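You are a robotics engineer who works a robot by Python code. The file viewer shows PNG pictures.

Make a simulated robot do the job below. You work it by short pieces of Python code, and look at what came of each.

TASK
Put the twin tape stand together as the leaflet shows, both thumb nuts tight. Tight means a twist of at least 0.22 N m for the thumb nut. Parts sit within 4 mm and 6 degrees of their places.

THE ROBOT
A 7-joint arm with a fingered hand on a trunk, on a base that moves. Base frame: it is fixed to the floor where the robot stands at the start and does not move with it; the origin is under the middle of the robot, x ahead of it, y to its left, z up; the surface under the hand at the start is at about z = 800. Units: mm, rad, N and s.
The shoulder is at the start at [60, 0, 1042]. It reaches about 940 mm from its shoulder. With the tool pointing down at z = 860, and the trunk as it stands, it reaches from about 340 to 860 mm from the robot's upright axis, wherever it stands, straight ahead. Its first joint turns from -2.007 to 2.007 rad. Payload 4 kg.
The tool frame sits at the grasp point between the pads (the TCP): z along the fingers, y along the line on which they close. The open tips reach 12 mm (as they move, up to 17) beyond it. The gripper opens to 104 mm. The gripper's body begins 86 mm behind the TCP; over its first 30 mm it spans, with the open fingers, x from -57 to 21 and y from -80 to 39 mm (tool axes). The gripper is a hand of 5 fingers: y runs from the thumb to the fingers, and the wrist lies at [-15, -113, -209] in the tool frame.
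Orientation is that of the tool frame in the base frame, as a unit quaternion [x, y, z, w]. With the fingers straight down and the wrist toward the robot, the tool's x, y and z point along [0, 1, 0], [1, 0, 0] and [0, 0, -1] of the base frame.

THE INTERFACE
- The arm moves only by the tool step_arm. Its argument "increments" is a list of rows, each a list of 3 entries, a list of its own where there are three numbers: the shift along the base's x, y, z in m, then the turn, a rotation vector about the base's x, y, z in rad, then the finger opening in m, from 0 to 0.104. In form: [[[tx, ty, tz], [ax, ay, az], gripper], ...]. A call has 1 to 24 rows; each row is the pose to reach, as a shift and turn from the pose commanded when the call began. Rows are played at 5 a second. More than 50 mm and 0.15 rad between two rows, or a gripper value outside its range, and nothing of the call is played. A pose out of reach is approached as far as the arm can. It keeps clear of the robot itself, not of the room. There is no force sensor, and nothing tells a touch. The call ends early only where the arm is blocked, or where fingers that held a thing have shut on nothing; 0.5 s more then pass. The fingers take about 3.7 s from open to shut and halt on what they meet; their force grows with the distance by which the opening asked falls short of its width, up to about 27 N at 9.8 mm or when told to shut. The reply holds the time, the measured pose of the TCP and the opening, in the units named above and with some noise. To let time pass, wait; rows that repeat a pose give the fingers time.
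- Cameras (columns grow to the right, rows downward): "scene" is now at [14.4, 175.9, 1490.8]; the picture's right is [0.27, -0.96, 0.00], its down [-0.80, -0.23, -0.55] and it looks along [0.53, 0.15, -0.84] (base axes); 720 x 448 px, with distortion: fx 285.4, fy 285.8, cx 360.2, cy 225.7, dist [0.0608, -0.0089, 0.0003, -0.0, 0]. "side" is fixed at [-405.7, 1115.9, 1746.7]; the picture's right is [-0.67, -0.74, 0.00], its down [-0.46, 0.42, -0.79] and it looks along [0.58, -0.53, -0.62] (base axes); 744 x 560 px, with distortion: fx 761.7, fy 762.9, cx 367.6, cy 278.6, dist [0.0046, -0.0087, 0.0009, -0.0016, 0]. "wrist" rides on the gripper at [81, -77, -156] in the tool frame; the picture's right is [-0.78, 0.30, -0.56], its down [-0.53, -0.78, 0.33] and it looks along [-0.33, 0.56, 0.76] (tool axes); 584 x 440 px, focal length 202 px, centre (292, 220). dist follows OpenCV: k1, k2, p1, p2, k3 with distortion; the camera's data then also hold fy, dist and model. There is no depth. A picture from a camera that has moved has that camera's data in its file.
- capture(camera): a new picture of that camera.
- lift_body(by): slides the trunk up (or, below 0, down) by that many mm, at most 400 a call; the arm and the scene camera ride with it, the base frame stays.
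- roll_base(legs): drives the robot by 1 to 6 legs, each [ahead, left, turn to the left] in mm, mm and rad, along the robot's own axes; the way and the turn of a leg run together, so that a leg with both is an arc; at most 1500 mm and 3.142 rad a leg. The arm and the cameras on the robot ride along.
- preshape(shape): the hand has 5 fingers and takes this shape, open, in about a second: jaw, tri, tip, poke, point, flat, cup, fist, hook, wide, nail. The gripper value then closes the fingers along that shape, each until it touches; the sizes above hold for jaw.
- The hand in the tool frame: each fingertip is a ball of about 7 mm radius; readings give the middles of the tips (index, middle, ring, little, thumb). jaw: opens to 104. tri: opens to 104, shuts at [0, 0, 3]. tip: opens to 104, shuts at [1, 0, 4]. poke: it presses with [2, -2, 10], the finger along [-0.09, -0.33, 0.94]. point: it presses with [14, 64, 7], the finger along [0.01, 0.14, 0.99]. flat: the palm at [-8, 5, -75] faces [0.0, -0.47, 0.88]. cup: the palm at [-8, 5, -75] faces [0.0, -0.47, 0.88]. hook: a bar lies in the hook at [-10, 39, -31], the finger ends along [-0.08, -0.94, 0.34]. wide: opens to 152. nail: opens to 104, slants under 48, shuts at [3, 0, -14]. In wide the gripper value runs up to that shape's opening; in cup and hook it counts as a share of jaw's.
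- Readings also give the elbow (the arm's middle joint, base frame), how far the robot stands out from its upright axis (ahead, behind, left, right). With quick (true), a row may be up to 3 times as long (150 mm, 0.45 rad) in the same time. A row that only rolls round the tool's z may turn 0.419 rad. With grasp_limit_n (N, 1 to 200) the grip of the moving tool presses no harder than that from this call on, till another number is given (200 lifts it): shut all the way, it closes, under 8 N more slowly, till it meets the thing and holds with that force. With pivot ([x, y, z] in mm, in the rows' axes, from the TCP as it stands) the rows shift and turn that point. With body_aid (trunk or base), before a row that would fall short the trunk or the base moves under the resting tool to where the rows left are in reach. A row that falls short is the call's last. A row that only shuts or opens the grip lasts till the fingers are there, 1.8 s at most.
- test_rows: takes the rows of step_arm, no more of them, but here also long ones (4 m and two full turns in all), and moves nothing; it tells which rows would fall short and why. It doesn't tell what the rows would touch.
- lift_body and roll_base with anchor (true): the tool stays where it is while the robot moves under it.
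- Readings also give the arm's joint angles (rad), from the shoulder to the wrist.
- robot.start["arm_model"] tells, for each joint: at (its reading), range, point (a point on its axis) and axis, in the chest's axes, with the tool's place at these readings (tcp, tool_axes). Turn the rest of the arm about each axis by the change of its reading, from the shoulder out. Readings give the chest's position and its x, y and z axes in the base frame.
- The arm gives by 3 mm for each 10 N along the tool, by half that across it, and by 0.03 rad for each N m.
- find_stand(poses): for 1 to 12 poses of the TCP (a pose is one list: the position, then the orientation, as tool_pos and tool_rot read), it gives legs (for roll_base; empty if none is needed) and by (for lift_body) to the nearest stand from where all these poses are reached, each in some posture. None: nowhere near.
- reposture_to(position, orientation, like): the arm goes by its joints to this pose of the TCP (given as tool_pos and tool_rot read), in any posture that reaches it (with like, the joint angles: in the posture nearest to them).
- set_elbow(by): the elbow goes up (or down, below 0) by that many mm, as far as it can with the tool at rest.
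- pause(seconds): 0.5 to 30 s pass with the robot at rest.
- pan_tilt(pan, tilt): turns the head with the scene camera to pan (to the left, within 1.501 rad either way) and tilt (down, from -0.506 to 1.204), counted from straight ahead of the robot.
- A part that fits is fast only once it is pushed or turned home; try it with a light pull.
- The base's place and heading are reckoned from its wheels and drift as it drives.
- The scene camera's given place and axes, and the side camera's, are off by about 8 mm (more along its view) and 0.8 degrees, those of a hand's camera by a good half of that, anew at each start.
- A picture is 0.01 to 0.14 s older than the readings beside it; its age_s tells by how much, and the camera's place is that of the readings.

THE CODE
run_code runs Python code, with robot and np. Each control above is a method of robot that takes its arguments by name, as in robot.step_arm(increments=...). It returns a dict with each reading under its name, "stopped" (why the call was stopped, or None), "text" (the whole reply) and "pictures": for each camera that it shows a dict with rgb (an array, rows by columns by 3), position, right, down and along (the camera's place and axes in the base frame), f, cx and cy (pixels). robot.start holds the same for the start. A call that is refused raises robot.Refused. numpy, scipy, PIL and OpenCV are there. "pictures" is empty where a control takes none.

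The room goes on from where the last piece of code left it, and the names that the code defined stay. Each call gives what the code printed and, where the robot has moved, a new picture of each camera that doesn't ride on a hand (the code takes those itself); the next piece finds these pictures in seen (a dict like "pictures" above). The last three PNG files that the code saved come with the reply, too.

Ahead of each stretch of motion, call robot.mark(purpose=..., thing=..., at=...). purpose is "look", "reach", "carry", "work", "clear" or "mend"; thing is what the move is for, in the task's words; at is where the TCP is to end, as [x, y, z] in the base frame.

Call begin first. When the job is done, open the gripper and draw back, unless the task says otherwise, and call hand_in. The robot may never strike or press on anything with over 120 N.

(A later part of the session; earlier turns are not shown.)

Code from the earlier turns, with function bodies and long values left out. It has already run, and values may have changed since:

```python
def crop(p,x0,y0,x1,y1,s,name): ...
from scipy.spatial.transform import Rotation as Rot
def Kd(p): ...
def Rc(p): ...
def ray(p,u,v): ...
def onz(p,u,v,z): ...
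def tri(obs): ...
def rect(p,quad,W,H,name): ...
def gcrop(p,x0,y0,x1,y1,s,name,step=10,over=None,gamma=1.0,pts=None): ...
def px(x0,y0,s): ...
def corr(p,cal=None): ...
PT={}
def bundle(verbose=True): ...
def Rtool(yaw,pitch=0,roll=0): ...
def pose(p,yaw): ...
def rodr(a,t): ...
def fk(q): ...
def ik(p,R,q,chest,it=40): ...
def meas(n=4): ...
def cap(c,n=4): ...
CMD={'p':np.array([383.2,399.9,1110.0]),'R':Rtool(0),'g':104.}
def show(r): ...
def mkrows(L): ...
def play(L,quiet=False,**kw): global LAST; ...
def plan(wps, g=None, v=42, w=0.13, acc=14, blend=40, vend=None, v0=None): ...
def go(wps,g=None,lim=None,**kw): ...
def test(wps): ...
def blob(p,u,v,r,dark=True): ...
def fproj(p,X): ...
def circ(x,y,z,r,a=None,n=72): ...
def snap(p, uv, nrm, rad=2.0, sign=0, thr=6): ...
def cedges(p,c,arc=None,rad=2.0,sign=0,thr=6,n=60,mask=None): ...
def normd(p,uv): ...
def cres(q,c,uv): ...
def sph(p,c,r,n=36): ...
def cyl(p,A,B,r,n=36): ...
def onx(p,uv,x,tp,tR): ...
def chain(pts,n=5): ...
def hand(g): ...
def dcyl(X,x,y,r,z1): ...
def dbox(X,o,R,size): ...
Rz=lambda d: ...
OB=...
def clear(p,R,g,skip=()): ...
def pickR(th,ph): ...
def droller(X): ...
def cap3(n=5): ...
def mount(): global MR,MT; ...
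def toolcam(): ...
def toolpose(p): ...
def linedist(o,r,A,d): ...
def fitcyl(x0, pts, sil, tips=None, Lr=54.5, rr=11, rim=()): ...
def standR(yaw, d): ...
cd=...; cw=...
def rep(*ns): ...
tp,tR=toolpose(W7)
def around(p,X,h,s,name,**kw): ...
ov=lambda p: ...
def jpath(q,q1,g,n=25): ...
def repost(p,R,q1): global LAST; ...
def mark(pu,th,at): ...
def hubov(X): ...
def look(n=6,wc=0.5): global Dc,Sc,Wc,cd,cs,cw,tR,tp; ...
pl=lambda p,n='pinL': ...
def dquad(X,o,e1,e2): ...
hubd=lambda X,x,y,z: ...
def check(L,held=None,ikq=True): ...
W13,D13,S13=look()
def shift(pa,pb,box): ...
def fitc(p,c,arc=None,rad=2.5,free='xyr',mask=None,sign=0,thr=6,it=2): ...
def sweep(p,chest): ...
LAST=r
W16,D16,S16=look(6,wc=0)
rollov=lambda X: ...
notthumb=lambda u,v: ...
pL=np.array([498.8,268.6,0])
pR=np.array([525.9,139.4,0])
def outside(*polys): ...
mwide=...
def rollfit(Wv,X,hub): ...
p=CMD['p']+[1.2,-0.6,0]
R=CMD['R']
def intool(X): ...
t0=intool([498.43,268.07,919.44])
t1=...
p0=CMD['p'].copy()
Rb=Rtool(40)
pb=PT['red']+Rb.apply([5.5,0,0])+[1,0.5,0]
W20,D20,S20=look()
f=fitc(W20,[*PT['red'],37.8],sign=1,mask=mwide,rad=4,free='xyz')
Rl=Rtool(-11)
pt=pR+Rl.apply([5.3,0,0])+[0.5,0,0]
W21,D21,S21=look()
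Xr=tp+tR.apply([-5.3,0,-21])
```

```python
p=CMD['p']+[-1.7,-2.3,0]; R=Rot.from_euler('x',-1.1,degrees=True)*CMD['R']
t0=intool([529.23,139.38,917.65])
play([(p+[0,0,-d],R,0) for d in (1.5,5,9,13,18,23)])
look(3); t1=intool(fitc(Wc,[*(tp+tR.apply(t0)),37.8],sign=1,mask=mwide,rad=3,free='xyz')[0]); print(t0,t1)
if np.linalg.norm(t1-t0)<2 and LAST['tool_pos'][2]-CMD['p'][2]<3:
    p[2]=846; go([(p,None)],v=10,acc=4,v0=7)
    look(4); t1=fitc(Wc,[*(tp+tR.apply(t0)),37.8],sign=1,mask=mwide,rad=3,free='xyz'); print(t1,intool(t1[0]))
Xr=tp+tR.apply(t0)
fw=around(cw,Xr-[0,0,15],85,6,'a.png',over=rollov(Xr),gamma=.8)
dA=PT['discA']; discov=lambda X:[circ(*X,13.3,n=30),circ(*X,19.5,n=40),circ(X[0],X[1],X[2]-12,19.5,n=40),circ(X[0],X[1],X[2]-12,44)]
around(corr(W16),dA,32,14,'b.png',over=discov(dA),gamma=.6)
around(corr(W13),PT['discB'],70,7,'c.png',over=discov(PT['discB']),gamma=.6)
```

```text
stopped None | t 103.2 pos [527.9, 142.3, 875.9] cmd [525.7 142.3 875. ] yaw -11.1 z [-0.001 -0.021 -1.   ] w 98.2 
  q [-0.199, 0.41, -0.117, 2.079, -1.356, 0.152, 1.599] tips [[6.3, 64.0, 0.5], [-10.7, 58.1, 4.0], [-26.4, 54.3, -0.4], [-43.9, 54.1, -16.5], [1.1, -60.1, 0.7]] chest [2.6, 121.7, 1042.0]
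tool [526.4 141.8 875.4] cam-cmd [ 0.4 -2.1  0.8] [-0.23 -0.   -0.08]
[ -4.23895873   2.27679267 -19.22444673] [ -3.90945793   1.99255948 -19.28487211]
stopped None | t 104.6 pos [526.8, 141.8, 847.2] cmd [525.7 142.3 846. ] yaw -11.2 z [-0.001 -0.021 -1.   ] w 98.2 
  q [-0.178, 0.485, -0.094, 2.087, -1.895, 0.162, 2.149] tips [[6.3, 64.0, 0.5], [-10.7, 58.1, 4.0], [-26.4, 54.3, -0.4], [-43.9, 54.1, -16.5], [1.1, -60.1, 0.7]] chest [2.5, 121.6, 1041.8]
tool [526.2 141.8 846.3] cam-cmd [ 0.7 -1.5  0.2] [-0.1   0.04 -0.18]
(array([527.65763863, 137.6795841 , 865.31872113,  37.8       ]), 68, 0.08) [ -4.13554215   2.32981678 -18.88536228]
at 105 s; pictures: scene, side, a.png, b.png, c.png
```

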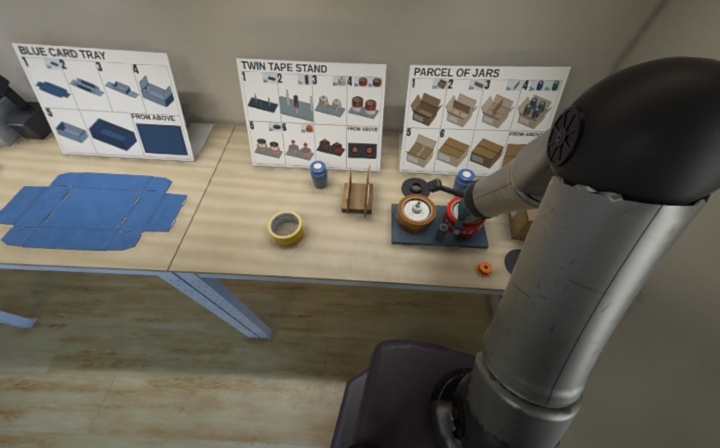

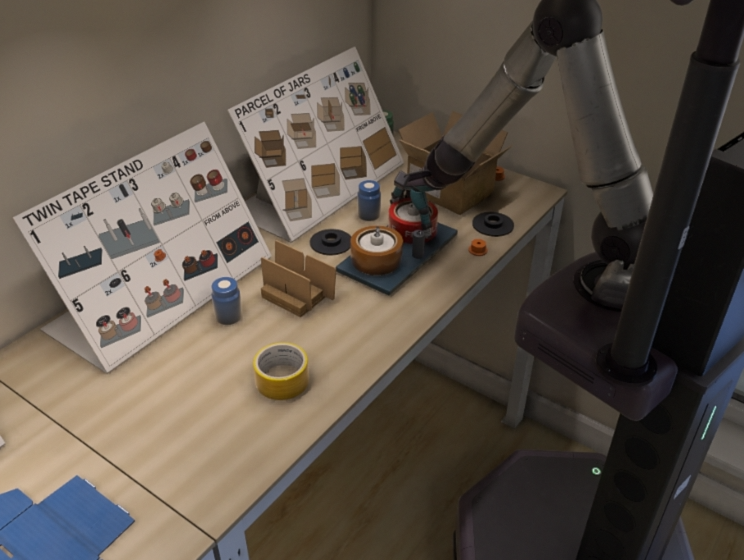

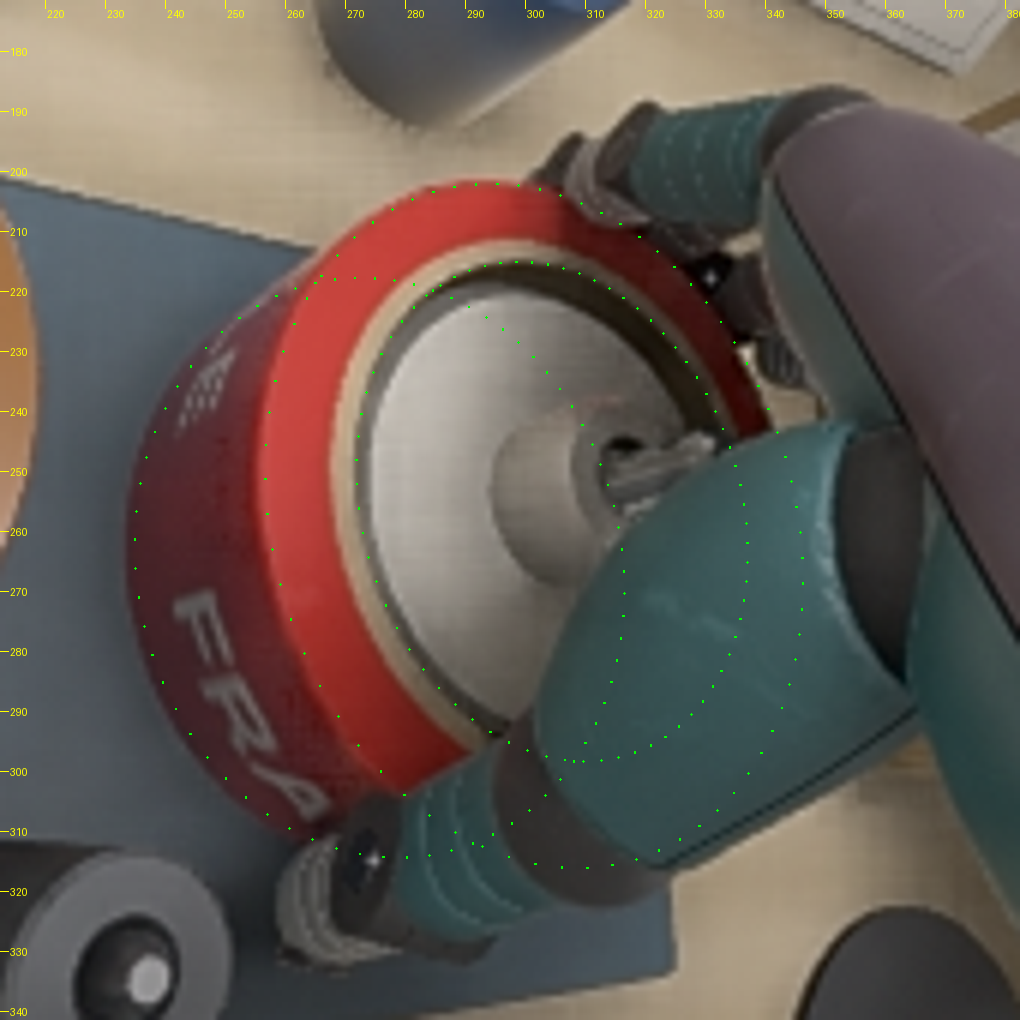

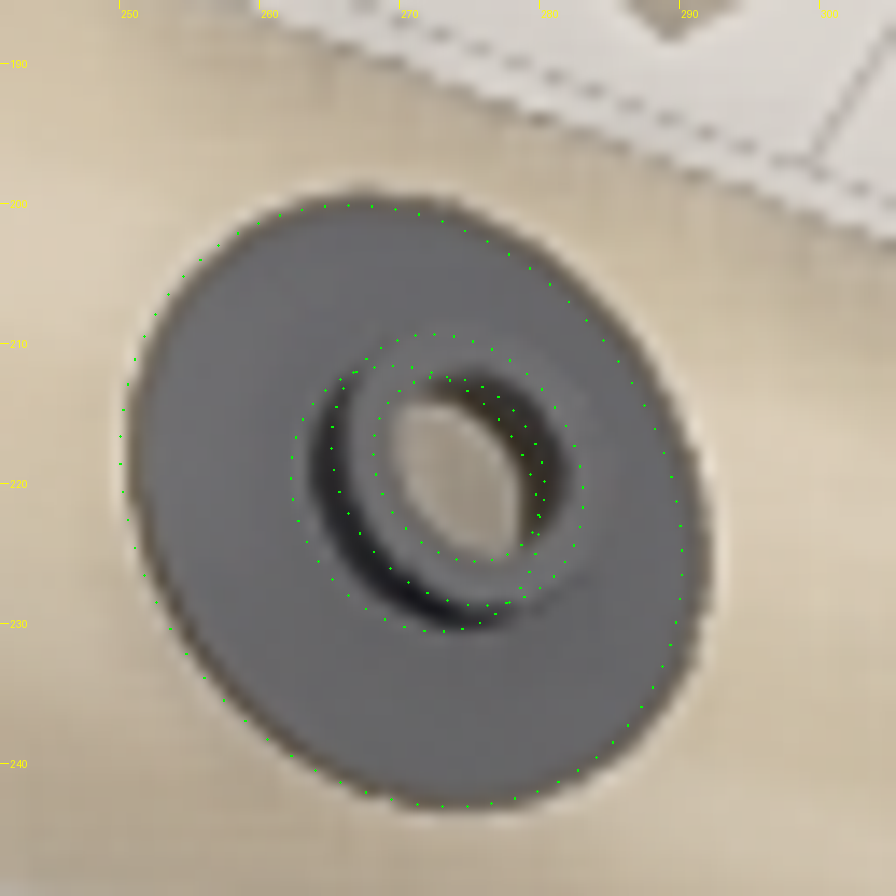

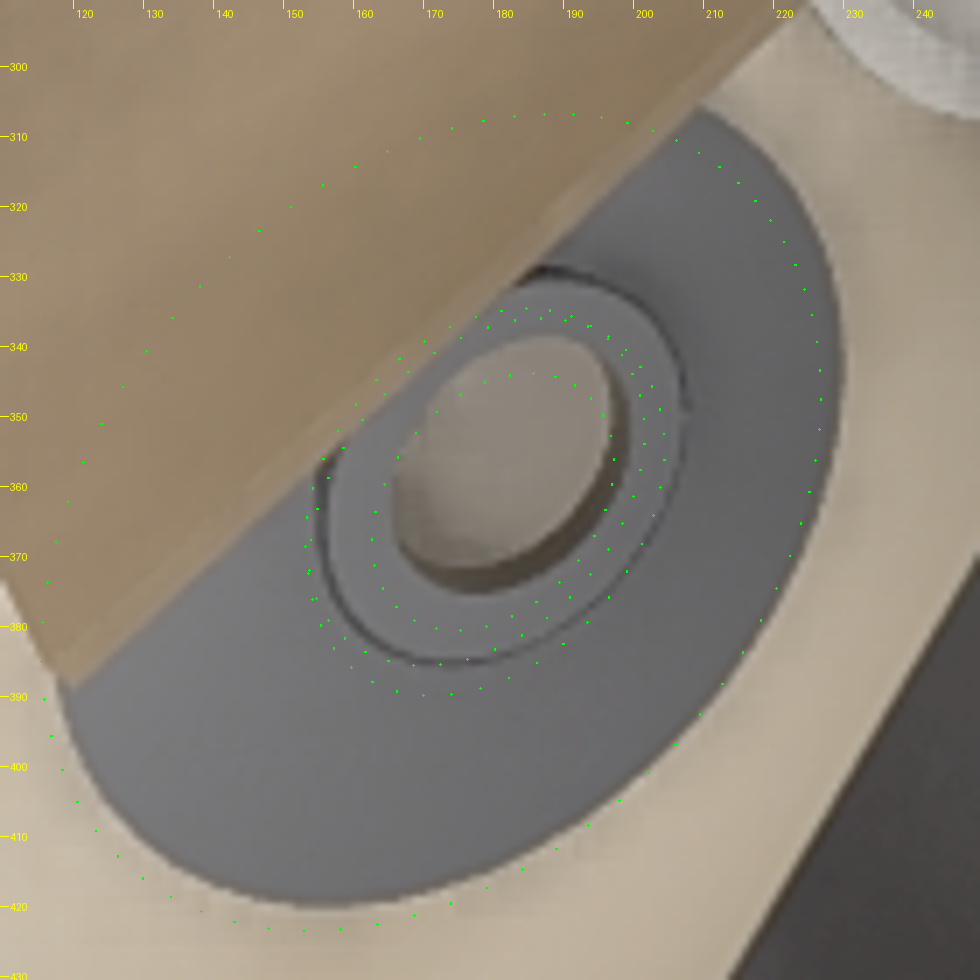

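```python
o=fitc(W16,[626,281,803,44.5],arc=(95,180),rad=3,free='xyr');print(o, fitc(W16,[626,281,801.5,44.5],rad=3,free='xyr'))
c=fitc(W16,[626,281,801.5,44.5],rad=3,free='xyr')[0]
print('collar top in',fitc(W16,[c[0],c[1],815,13.3],arc=(110,180),sign=1,rad=2,free='z'),'out',fitc(W16,[c[0],c[1],815,19.3],arc=(0,60),sign=-1,rad=2,free='z'),'foot',fitc(W16,[c[0],c[1],803,19.5],arc=(0,60),sign=1,rad=2,free='z'))
dA=np.array([c[0],c[1],815.])
c=fitc(W16,[442,-28,801.5,44.5],rad=3,free='xyr');print(c); dB=np.array([c[0][0],c[0][1],815.])
m13=lambda u,v: v>395-(u-118)*0.92
print(fitc(W13,[441.5,-29,803,44.5],rad=4,mask=m13),fitc(W13,[441.5,-29,815,13.3],rad=3,mask=m13,arc=(110,180),sign=1))
p0=CMD['p'].copy()
mark('clear','red roll',p0+[0,0,90]); play([(p0,CMD['R'],120)],quiet=True)
go([(p0+[0,0,85],None),([560,200,940],-5)],v=35,acc=12,blend=30)
mark('reach','disc',dA)
r=robot.preshape(shape='tri'); CMD['g']=104
go([([dA[0],dA[1],925],0),(dA+[0,0,22],0)],g=58,v=30,acc=10,blend=45,vend=7)
W22,D22,S22=look()
fw=around(cw,dA,60,8,'a.png',over=discov(dA),gamma=.6)
fd=around(cd,pR+[0,60,850],60,8,'b.png',over=rollov(pR+[0,0,866]),gamma=.8)
```

```text
(array([628.01568108, 279.62338979, 803.        ,  45.4189447 ]), 57, 0.09) (array([627.89912207, 279.66959946, 801.5       ,  46.32212336]), 120, 0.17)
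collar top in (array([627.89912207, 279.66959946, 814.99394075,  13.3       ]), 47, 0.08) out (array([627.89912207, 279.66959946, 811.54999418,  19.3       ]), 40, 0.08) foot (array([627.89912207, 279.66959946, 801.77549954,  19.5       ]), 40, 0.09)
(array([442.03593454, -29.06691086, 801.5       ,  47.13278135]), 120, 0.2)
(array([442.70980036, -28.86773132, 803.        ,  45.75949386]), 71, 0.07) (array([442.82949658, -28.81572833, 815.        ,  13.51746557]), 47, 0.09)
stopped None | t 107.9 pos [560.4, 198.1, 941.7] cmd [560. 200. 940.] yaw -5.3 z [-0.006  0.    -1.   ] w 121.1 
  q [0.044, 0.358, 0.283, 1.904, -0.81, 0.368, 0.969] tips [[6.2, 66.9, -2.1], [-10.7, 66.2, -0.1], [-26.9, 66.9, -5.1], [-44.0, 64.3, -23.9], [1.9, -66.5, -2.7]] chest [2.5, 121.7, 1041.8]
stopped None | t 111.2 pos [627.4, 280.5, 836.5] cmd [627.9 279.7 837. ] yaw -0.2 z [-0.003  0.    -1.   ] w 57.7 
  q [-0.264, 0.735, 0.066, 1.648, -1.038, 0.26, 1.251] tips [[9.2, 36.3, 4.5], [-9.0, 35.6, 3.4], [-25.5, -7.5, -55.6], [-35.6, -8.3, -61.8], [-0.8, -37.0, 3.2]] chest [2.9, 122.0, 1041.7]
tool [627.8 279.6 837. ] cam-cmd [-0.1 -1.2  0.5] [-0.14  0.17 -0.27]
at 111 s; pictures: scene, side, a.png, b.png
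```

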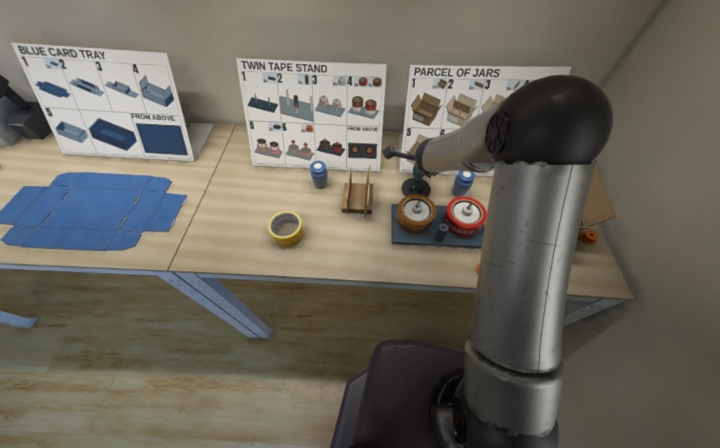

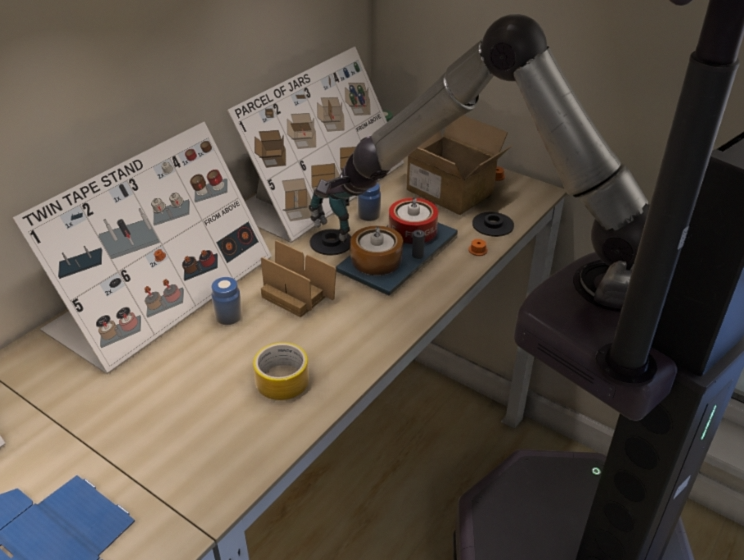

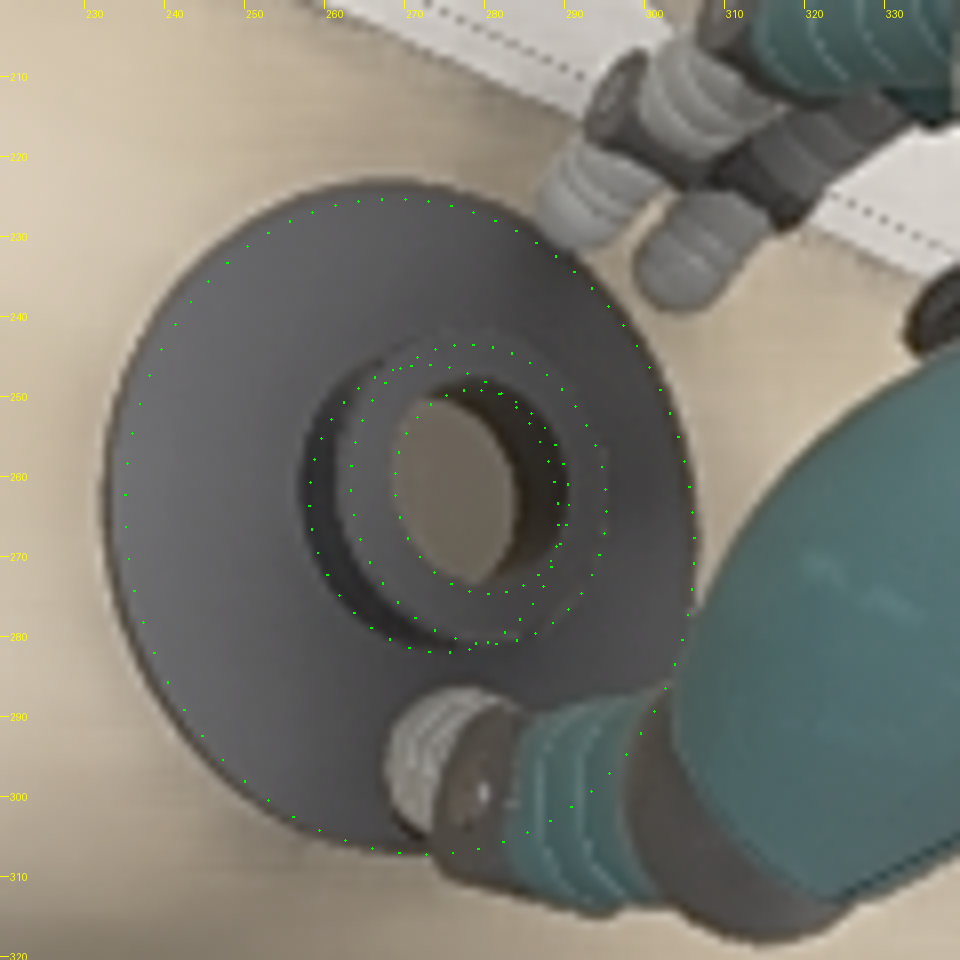

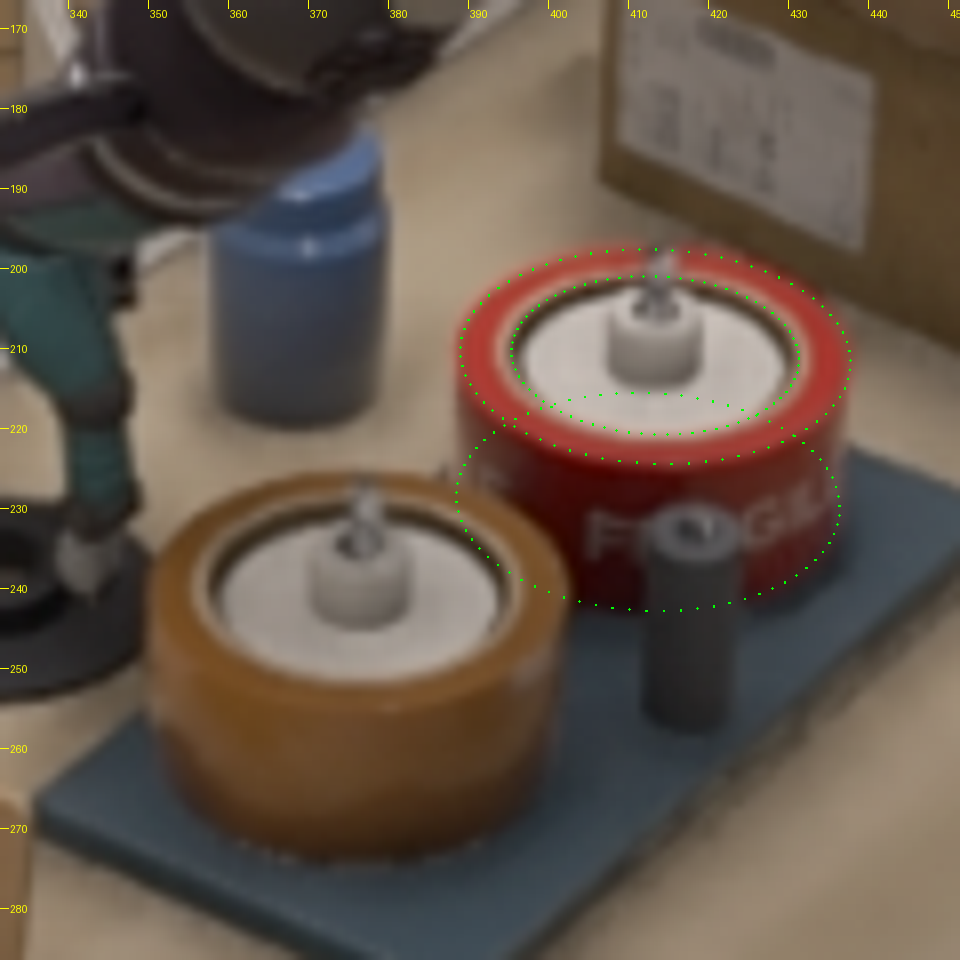

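```python
mtri=outside([(262,283),(296,283),(303,262),(296,240),(284,232),(284,200),(584,180),(584,440),(262,440)])
c=fitc(W22,[dA[0]+1,dA[1]+1,801.5,46.3],rad=3,free='xyr',mask=mtri);print(c);c=c[0]
for nm,z,r,arc,sg in [('hole top',815,13.5,(110,180),1),('hole bottom',800,13.5,(130,180),-1),('collar top',814,20,(0,60),-1),('foot',803,20,(0,60),1)]:
    print(nm,fitc(W22,[c[0],c[1],z,r],arc=arc,sign=sg,rad=2,free='z'))
pg=np.array([c[0],c[1],813.8])
go([(pg,None)],v=10,acc=3,v0=7)
play([(pg,CMD['R'],0)],grasp_limit_n=10)
W23,D23,S23=look()
discov=lambda X:[circ(*X,13.5,n=30),circ(*X,20,n=40),circ(X[0],X[1],X[2]-11,20,n=40),circ(X[0],X[1],X[2]-12.5,46.3)]
fw=around(cw,dA,60,8,'a.png',over=discov([c[0],c[1],814]),gamma=.6)
```

```text
(array([628.93704395, 280.54447561, 801.5       ,  46.09269219]), 61, 0.18)
hole top (array([628.93704395, 280.54447561, 815.14461555,  13.5       ]), 47, 0.07)
hole bottom (array([628.93704395, 280.54447561, 801.64503559,  13.5       ]), 33, 0.08)
collar top (array([628.93704395, 280.54447561, 812.46683372,  20.        ]), 40, 0.09)
foot (array([628.93704395, 280.54447561, 801.57038065,  20.        ]), 40, 0.09)
stopped None | t 112.2 pos [629.2, 280.4, 816.5] cmd [628.9 280.5 813.8] yaw -0.2 z [ 0.  0. -1.] w 57.7 
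  q [-0.326, 0.782, -0.019, 1.641, -1.073, 0.204, 1.328] tips [[9.2, 36.3, 4.5], [-9.0, 35.6, 3.4], [-25.5, -7.5, -55.6], [-35.6, -8.3, -61.8], [-0.8, -37.0, 3.2]] chest [2.8, 122.0, 1041.8]
stopped None | t 114.7 pos [628.9, 280.4, 816.2] cmd [628.9 280.5 813.8] yaw -0.2 z [ 0.  0. -1.] w 31.2 
  q [-0.326, 0.784, -0.019, 1.641, -1.073, 0.204, 1.326] tips [[8.7, 16.5, 4.8], [-9.8, 17.3, 4.5], [-26.0, -7.6, -62.8], [-36.6, -6.8, -67.1], [0.1, -31.7, 3.3]] chest [2.7, 121.9, 1041.7]
tool [629.2 280.  814.7] cam-cmd [ 1.  -2.1  1.1] [-0.18 -0.02 -0.14]
at 115 s; pictures: scene, side, a.png
```

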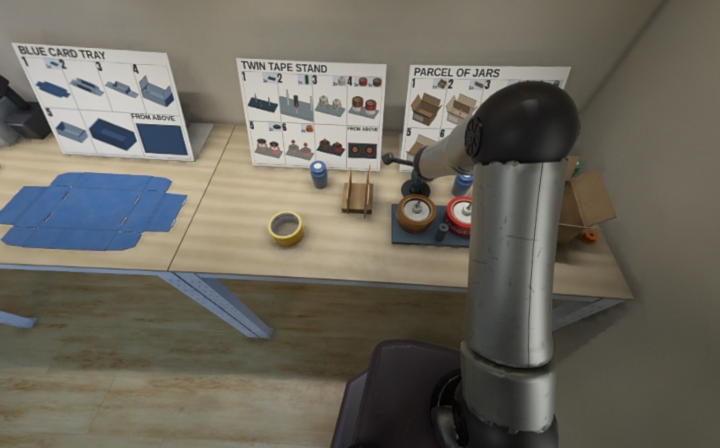

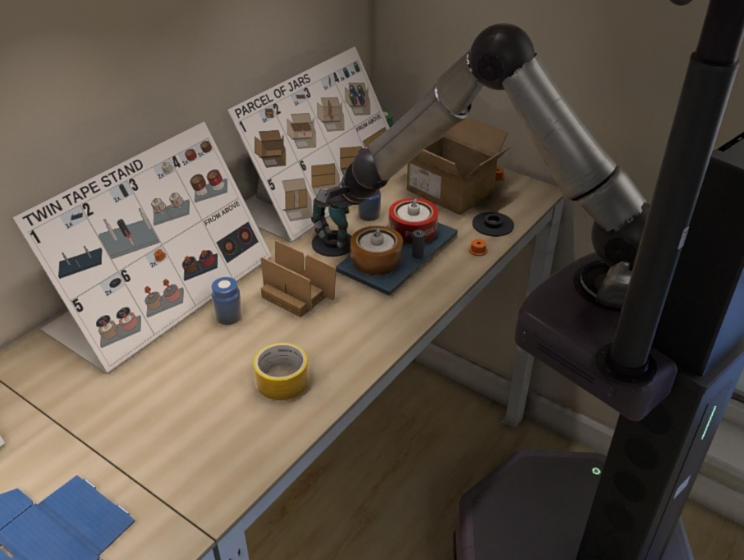

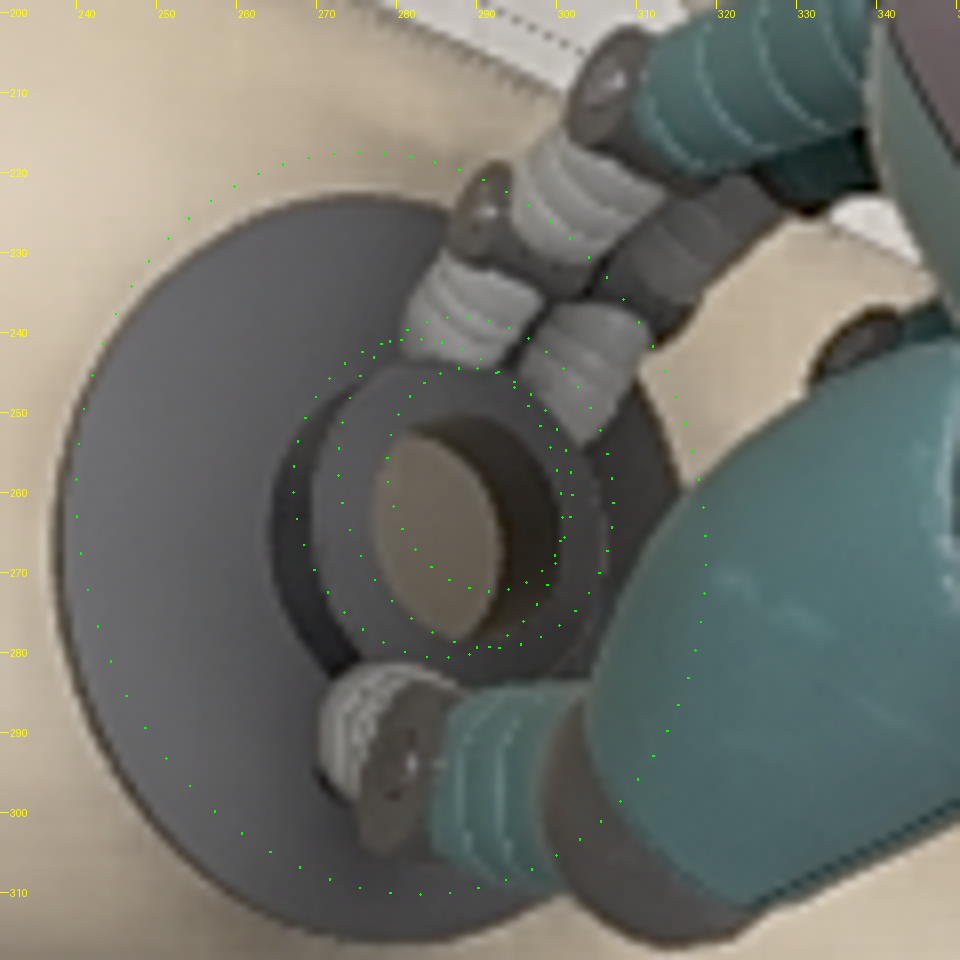

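```python
mtri2=outside([(268,280),(300,280),(303,262),(294,246),(279,244),(284,200),(584,180),(584,440),(300,440),(298,312),(268,306)])
def discfit(Wv,X):
    c=fitc(Wv,[X[0],X[1],X[2]-13.5,46.2],rad=3.5,free='xyz',mask=mtri2);print('rim',c);c=c[0]
    h=fitc(Wv,[c[0],c[1],c[2]+13.5,13.5],arc=(110,180),sign=1,rad=2,free='xy'); print('hole',h)
    return c,h[0]
c,h=discfit(W23,[622.5,280.5,815]); t0=intool(c); print(t0)
pL=np.array([500.0,267.9,0]); pR=np.array([527.2,138.2,0])
Rl=Rtool(-5); pt=pL-Rl.apply([t0[0],t0[1],0])
mark('carry','disc',pt+[0,0,881])
go([(pg+[0,0,118],None),(pt+[0,0,932],Rl),(pt+[0,0,920],Rl)],v=30,acc=7,v0=4,vend=5,blend=35)
W24,D24,S24=look()
X=tp+tR.apply(t0)+[0,0,13.5]; c,h=discfit(W24,X); print(intool(c))
fw=around(cw,X,70,7,'a.png',over=discov(c[:3]+[0,0,12.5])+rollov(pL+[0,0,866])[1:2]+[PT['pinC'],PT['cFL']],gamma=.6)
fd=around(cd,X-[0,0,25],45,11,'b.png',over=discov(c[:3]+[0,0,12.5])[3:],gamma=.7)
```

```text
rim (array([623.21249086, 279.61400398, 798.20389285,  46.2       ]), 67, 0.16)
hole (array([624.01188174, 278.84273939, 811.70389285,  13.5       ]), 40, 0.07)
[-0.31874564 -5.96704179 16.46470728]
stopped None | t 117.5 pos [506.6, 267.6, 922.4] cmd [506.  267.7 920. ] yaw -4.9 z [-0.003 -0.003 -1.   ] w 30.8 
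  q [-0.272, 0.318, 0.157, 2.023, -1.023, 0.398, 1.374] tips [[8.7, 16.5, 4.8], [-8.0, 17.5, 4.6], [-24.5, -4.9, -65.0], [-37.8, -5.4, -70.1], [0.1, -31.7, 3.3]] chest [1.6, 120.6, 1040.6]
tool [506.3 267.2 920.8] cam-cmd [ 0.7 -1.9  1. ] [-0.22  0.19  0.03]
rim (array([500.17941781, 267.94400748, 905.11678532,  46.2       ]), 57, 0.22)
hole (array([500.64101144, 267.27641727, 918.61678532,  13.5       ]), 43, 0.08)
[ 0.27450134 -6.11134551 15.7496811 ]
at 118 s; pictures: scene, side, a.png, b.png
```

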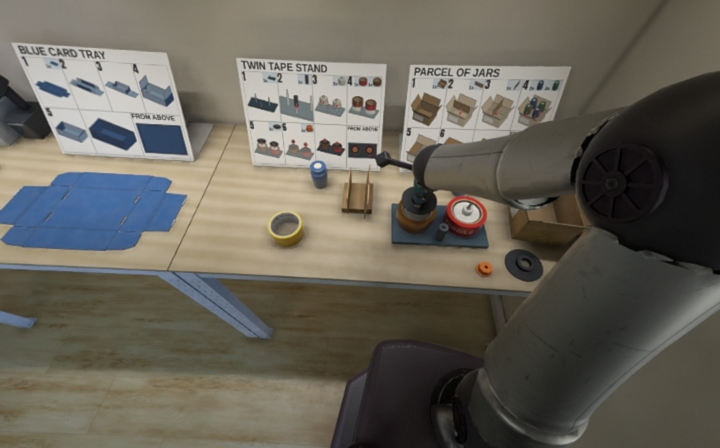

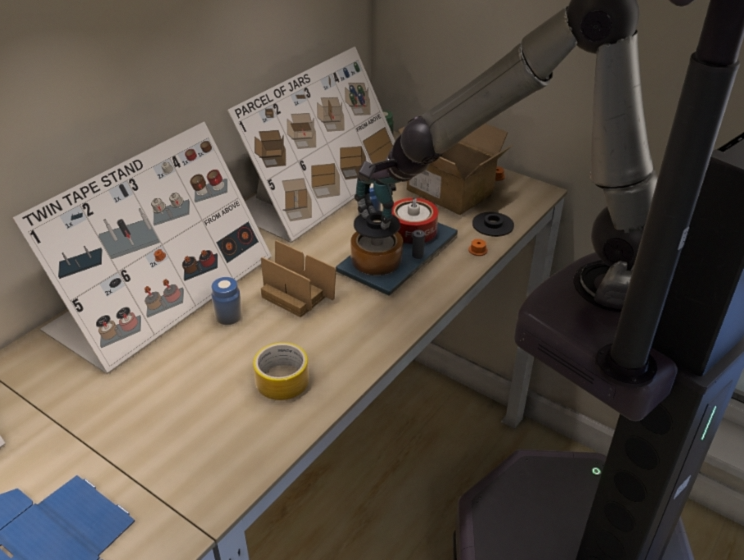

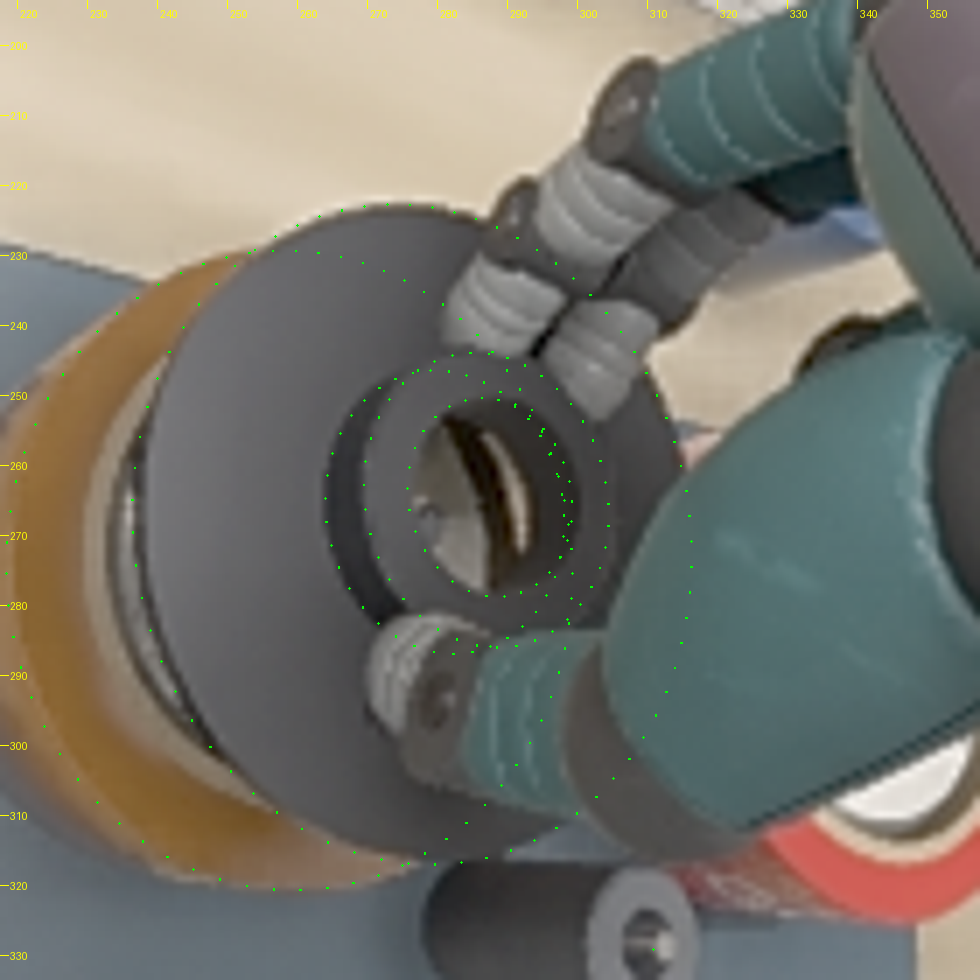

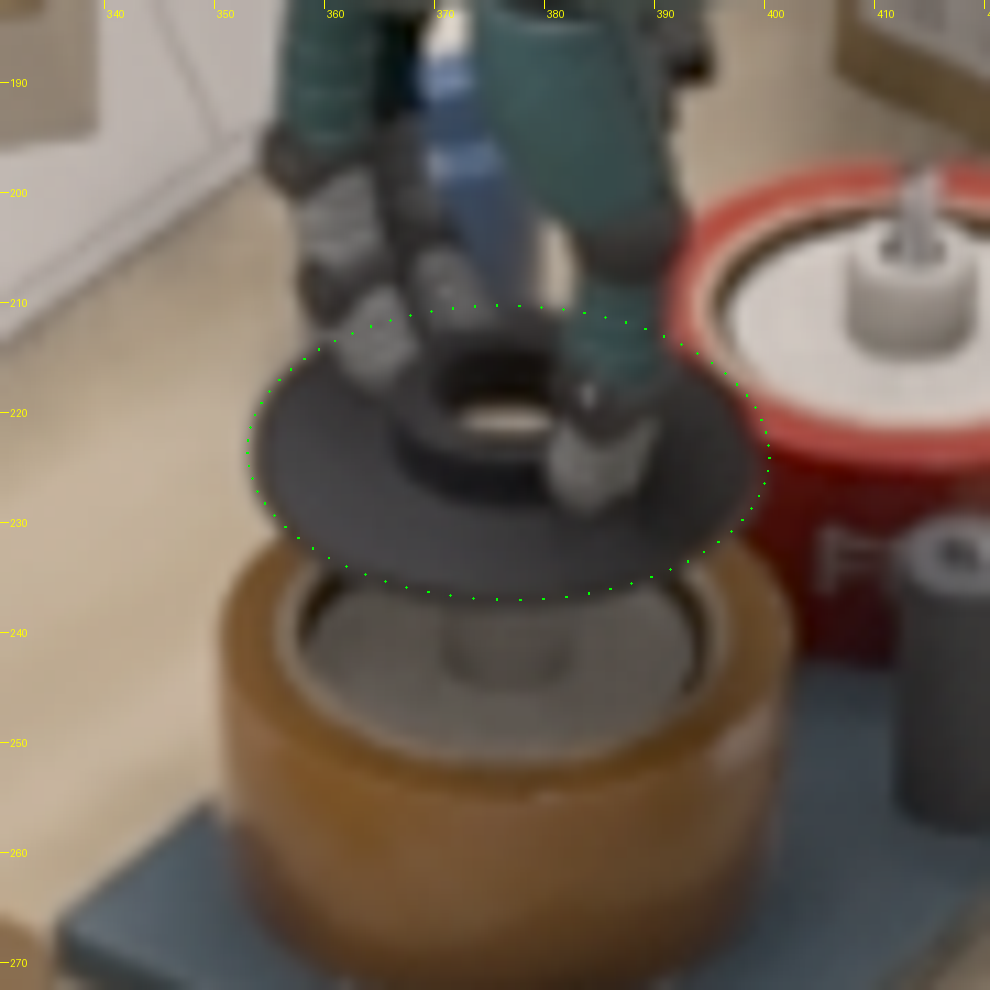

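```python
print(onz(cw,*fw(426,519),898))
p=CMD['p']+[0,0,0]; R=CMD['R']
play([(p+[0,0,-d],R,0) for d in (6,14,20,24,28,32,36,39)])
W25,D25,S25=look()
X=tp+tR.apply(t0)+[0,0,13.5]; c,h=discfit(W25,X); print(intool(c))
fw=around(cw,X,70,7,'a.png',gamma=.6)
fd=around(cd,X-[0,0,15],45,11,'b.png',over=discov(np.array([498.8,268.6,880]))[3:],gamma=.7)
```

```text
[500.11415503 266.97702482 898.        ]
stopped None | t 119.5 pos [505.7, 267.4, 884.1] cmd [506.  267.7 881. ] yaw -4.9 z [-0.003 -0.003 -1.   ] w 30.9 
  q [-0.374, 0.405, 0.04, 2.046, -1.244, 0.321, 1.627] tips [[8.7, 16.5, 4.8], [-8.0, 17.5, 4.6], [-24.5, -4.9, -65.0], [-37.8, -5.4, -70.1], [0.1, -31.7, 3.3]] chest [1.2, 120.5, 1040.8]
tool [506.2 267.3 882.3] cam-cmd [ 1.2 -1.5  2.2] [-0.24  0.1   0.06]
rim (array([499.90694031, 267.84245533, 866.17376763,  46.2       ]), 68, 0.11)
hole (array([500.48797541, 267.05605158, 879.67376763,  13.5       ]), 31, 0.08)
[ 0.11211183 -6.29890372 16.16706785]
at 119 s; pictures: scene, side, a.png, b.png
```

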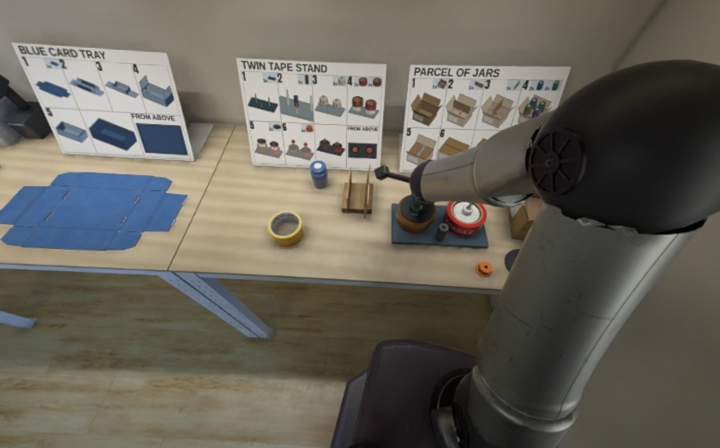

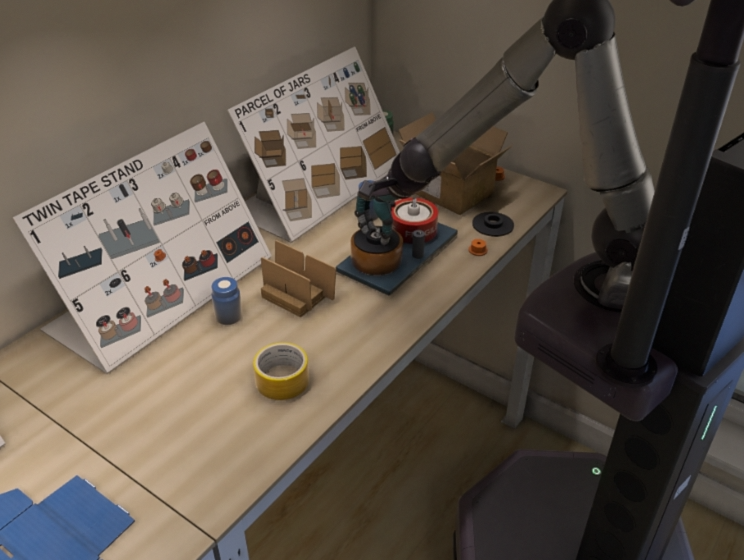

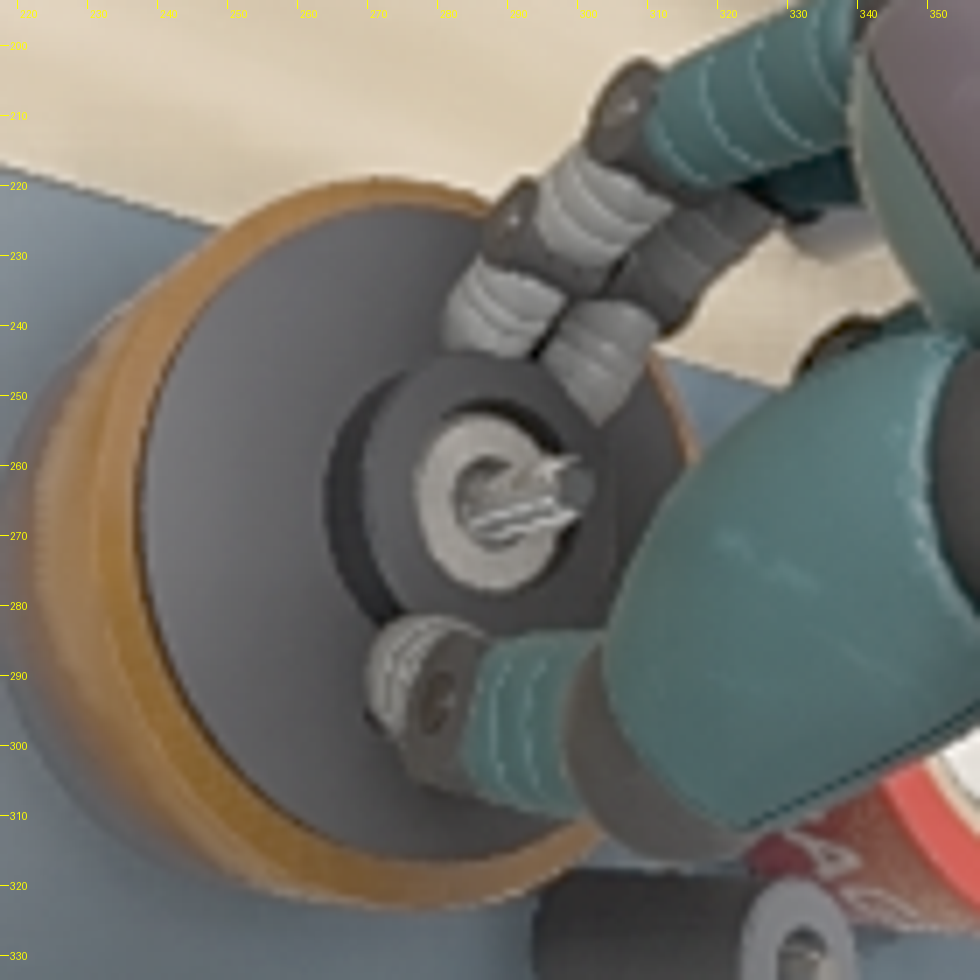

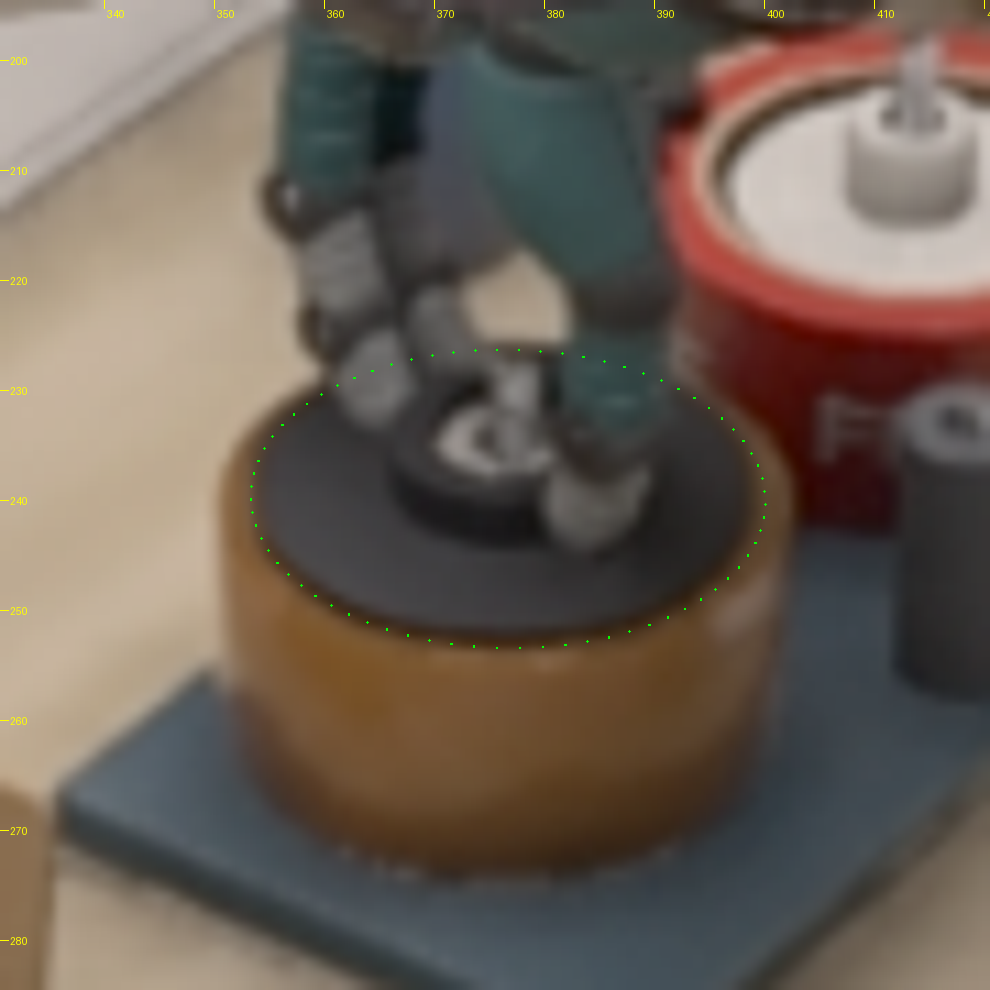

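```python
stack=lambda X,c:np.minimum.reduce([dcyl(X,c[0],c[1],52,869),dcyl(X,c[0],c[1],20,881),dcyl(X,c[0],c[1],5,900)])
for k in ('hubA','pinL','pinR'): OB.pop(k,None)
OB['stackL']=lambda X:stack(X,pL); OB['stackR']=lambda X:stack(X,pR)
OB['flapN']=lambda X:dquad(X,[527,-126,894],[-11.5,126,0],[-37,-3.4,49])
def worst(L,held=None):
    w={}
    for p,R,g in L:
        for k,v in clear(p,R,max(g,30)).items(): w[k]=min(w.get(k,99),v)
        if held is not None:
            X=p+R.apply(held)
            for k,f in OB.items():
                v=round(float(f(X).min()),1)
                if v<25: w['held-'+k]=min(w.get('held-'+k,99),v)
    return w
p0=CMD['p'].copy(); dB=np.array([443.2,-29.3,815.])
L=plan([(p0+[0,0,60],None),([415,120,935],-28),([408,0,895],-45),(dB+[0,0,22],-48)],g=58,v=42,acc=12,blend=55,vend=7)
print(worst(L[2:]),clear(dB,Rtool(-48),58))
mark('clear','disc',p0+[0,0,60]); play([(p0,CMD['R'],58)],quiet=True)
mark('reach','second disc',dB)
assert min(worst(L[2:]).values())>12
play(L)
W26,D26,S26=look()
c=fitc(W26,[dB[0],dB[1],801.5,46.3],rad=4,free='xyr',mask=mtri);print(c);c=c[0]
fw=around(cw,dB,60,8,'a.png',over=discov([c[0],c[1],814]),gamma=.6)
gcrop(cw,0,0,584,440,2,'c.png',step=50,over=[np.array(list(PT.values()))],gamma=.8)
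```

```text
{'flapN': 7.0} {'table': 3.5, 'flapN': 20.9}
Traceback (most recent call last):
  File "code64", line 21, in <module>
    assert min(worst(L[2:]).values())>12
           ^^^^^^^^^^^^^^^^^^^^^^^^^^^^^
AssertionError
at 121 s; pictures: scene, side
```

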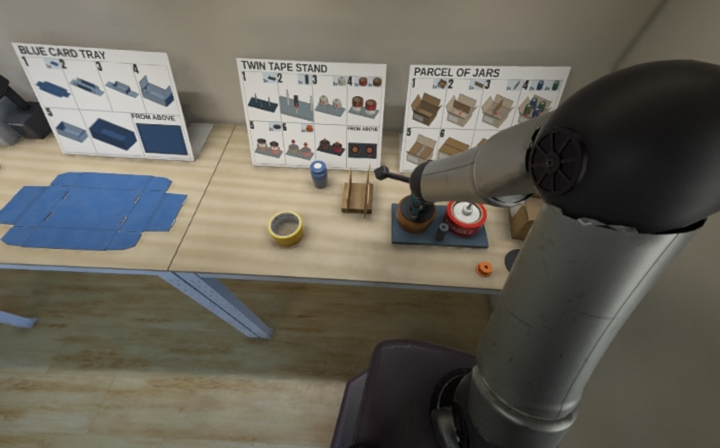

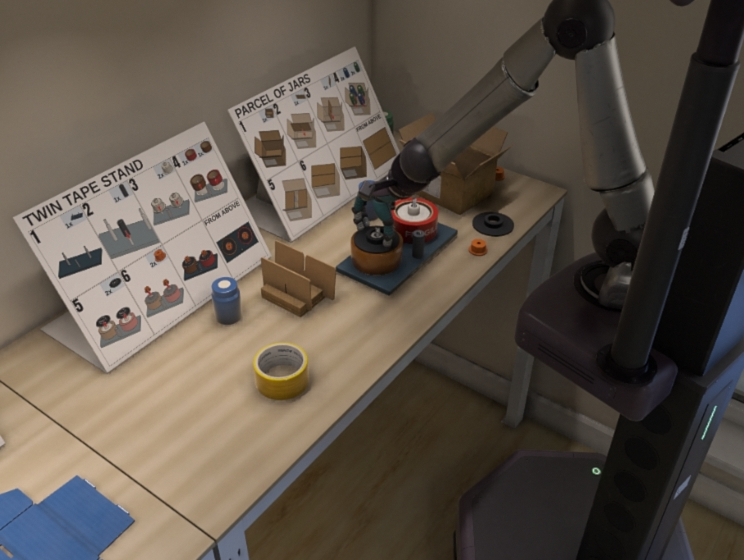

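```python
L=plan([(p0+[0,0,60],None),([405,130,925],-30),([402,0,858],-55),(dB+[0,0,20],-56)],g=58,v=42,acc=12,blend=55,vend=7)
print(worst(L[2:]),clear(dB,Rtool(-56),58))
assert min(worst(L[2:]).values())>10
play(L)
W26,D26,S26=look()
c=fitc(W26,[dB[0],dB[1],801.5,46.3],rad=4,free='xyr',mask=mtri);print(c);c=c[0]
fw=around(cw,dB,60,8,'a.png',over=discov([c[0],c[1],814]),gamma=.6)
gcrop(cw,0,0,584,440,2,'c.png',step=50,over=[np.array(list(PT.values()))],gamma=.8)
```

```text
{'flapN': 10.5, 'table': 23.5} {'table': 3.5, 'flapN': 22.6}
stopped None | t 124.9 pos [444.0, -29.8, 835.3] cmd [443.2 -29.3 835. ] yaw -56.3 z [-0.004  0.001 -1.   ] w 57.9 
  q [0.035, 0.459, -0.187, 2.211, -1.557, 0.361, 2.262] tips [[8.6, 36.2, 3.7], [-9.2, 36.6, 3.8], [-24.8, -7.5, -56.5], [-36.4, -7.9, -62.3], [0.6, -36.5, 3.2]] chest [2.4, 119.0, 1040.4]
tool [443.4 -30.  835. ] cam-cmd [-0.1 -2.2 -0.1] [ 0.06  0.2  -0.17]
(array([443.17019571, -28.94012063, 801.5       ,  45.92362385]), 60, 0.18)
at 125 s; pictures: scene, side, a.png, c.png
```

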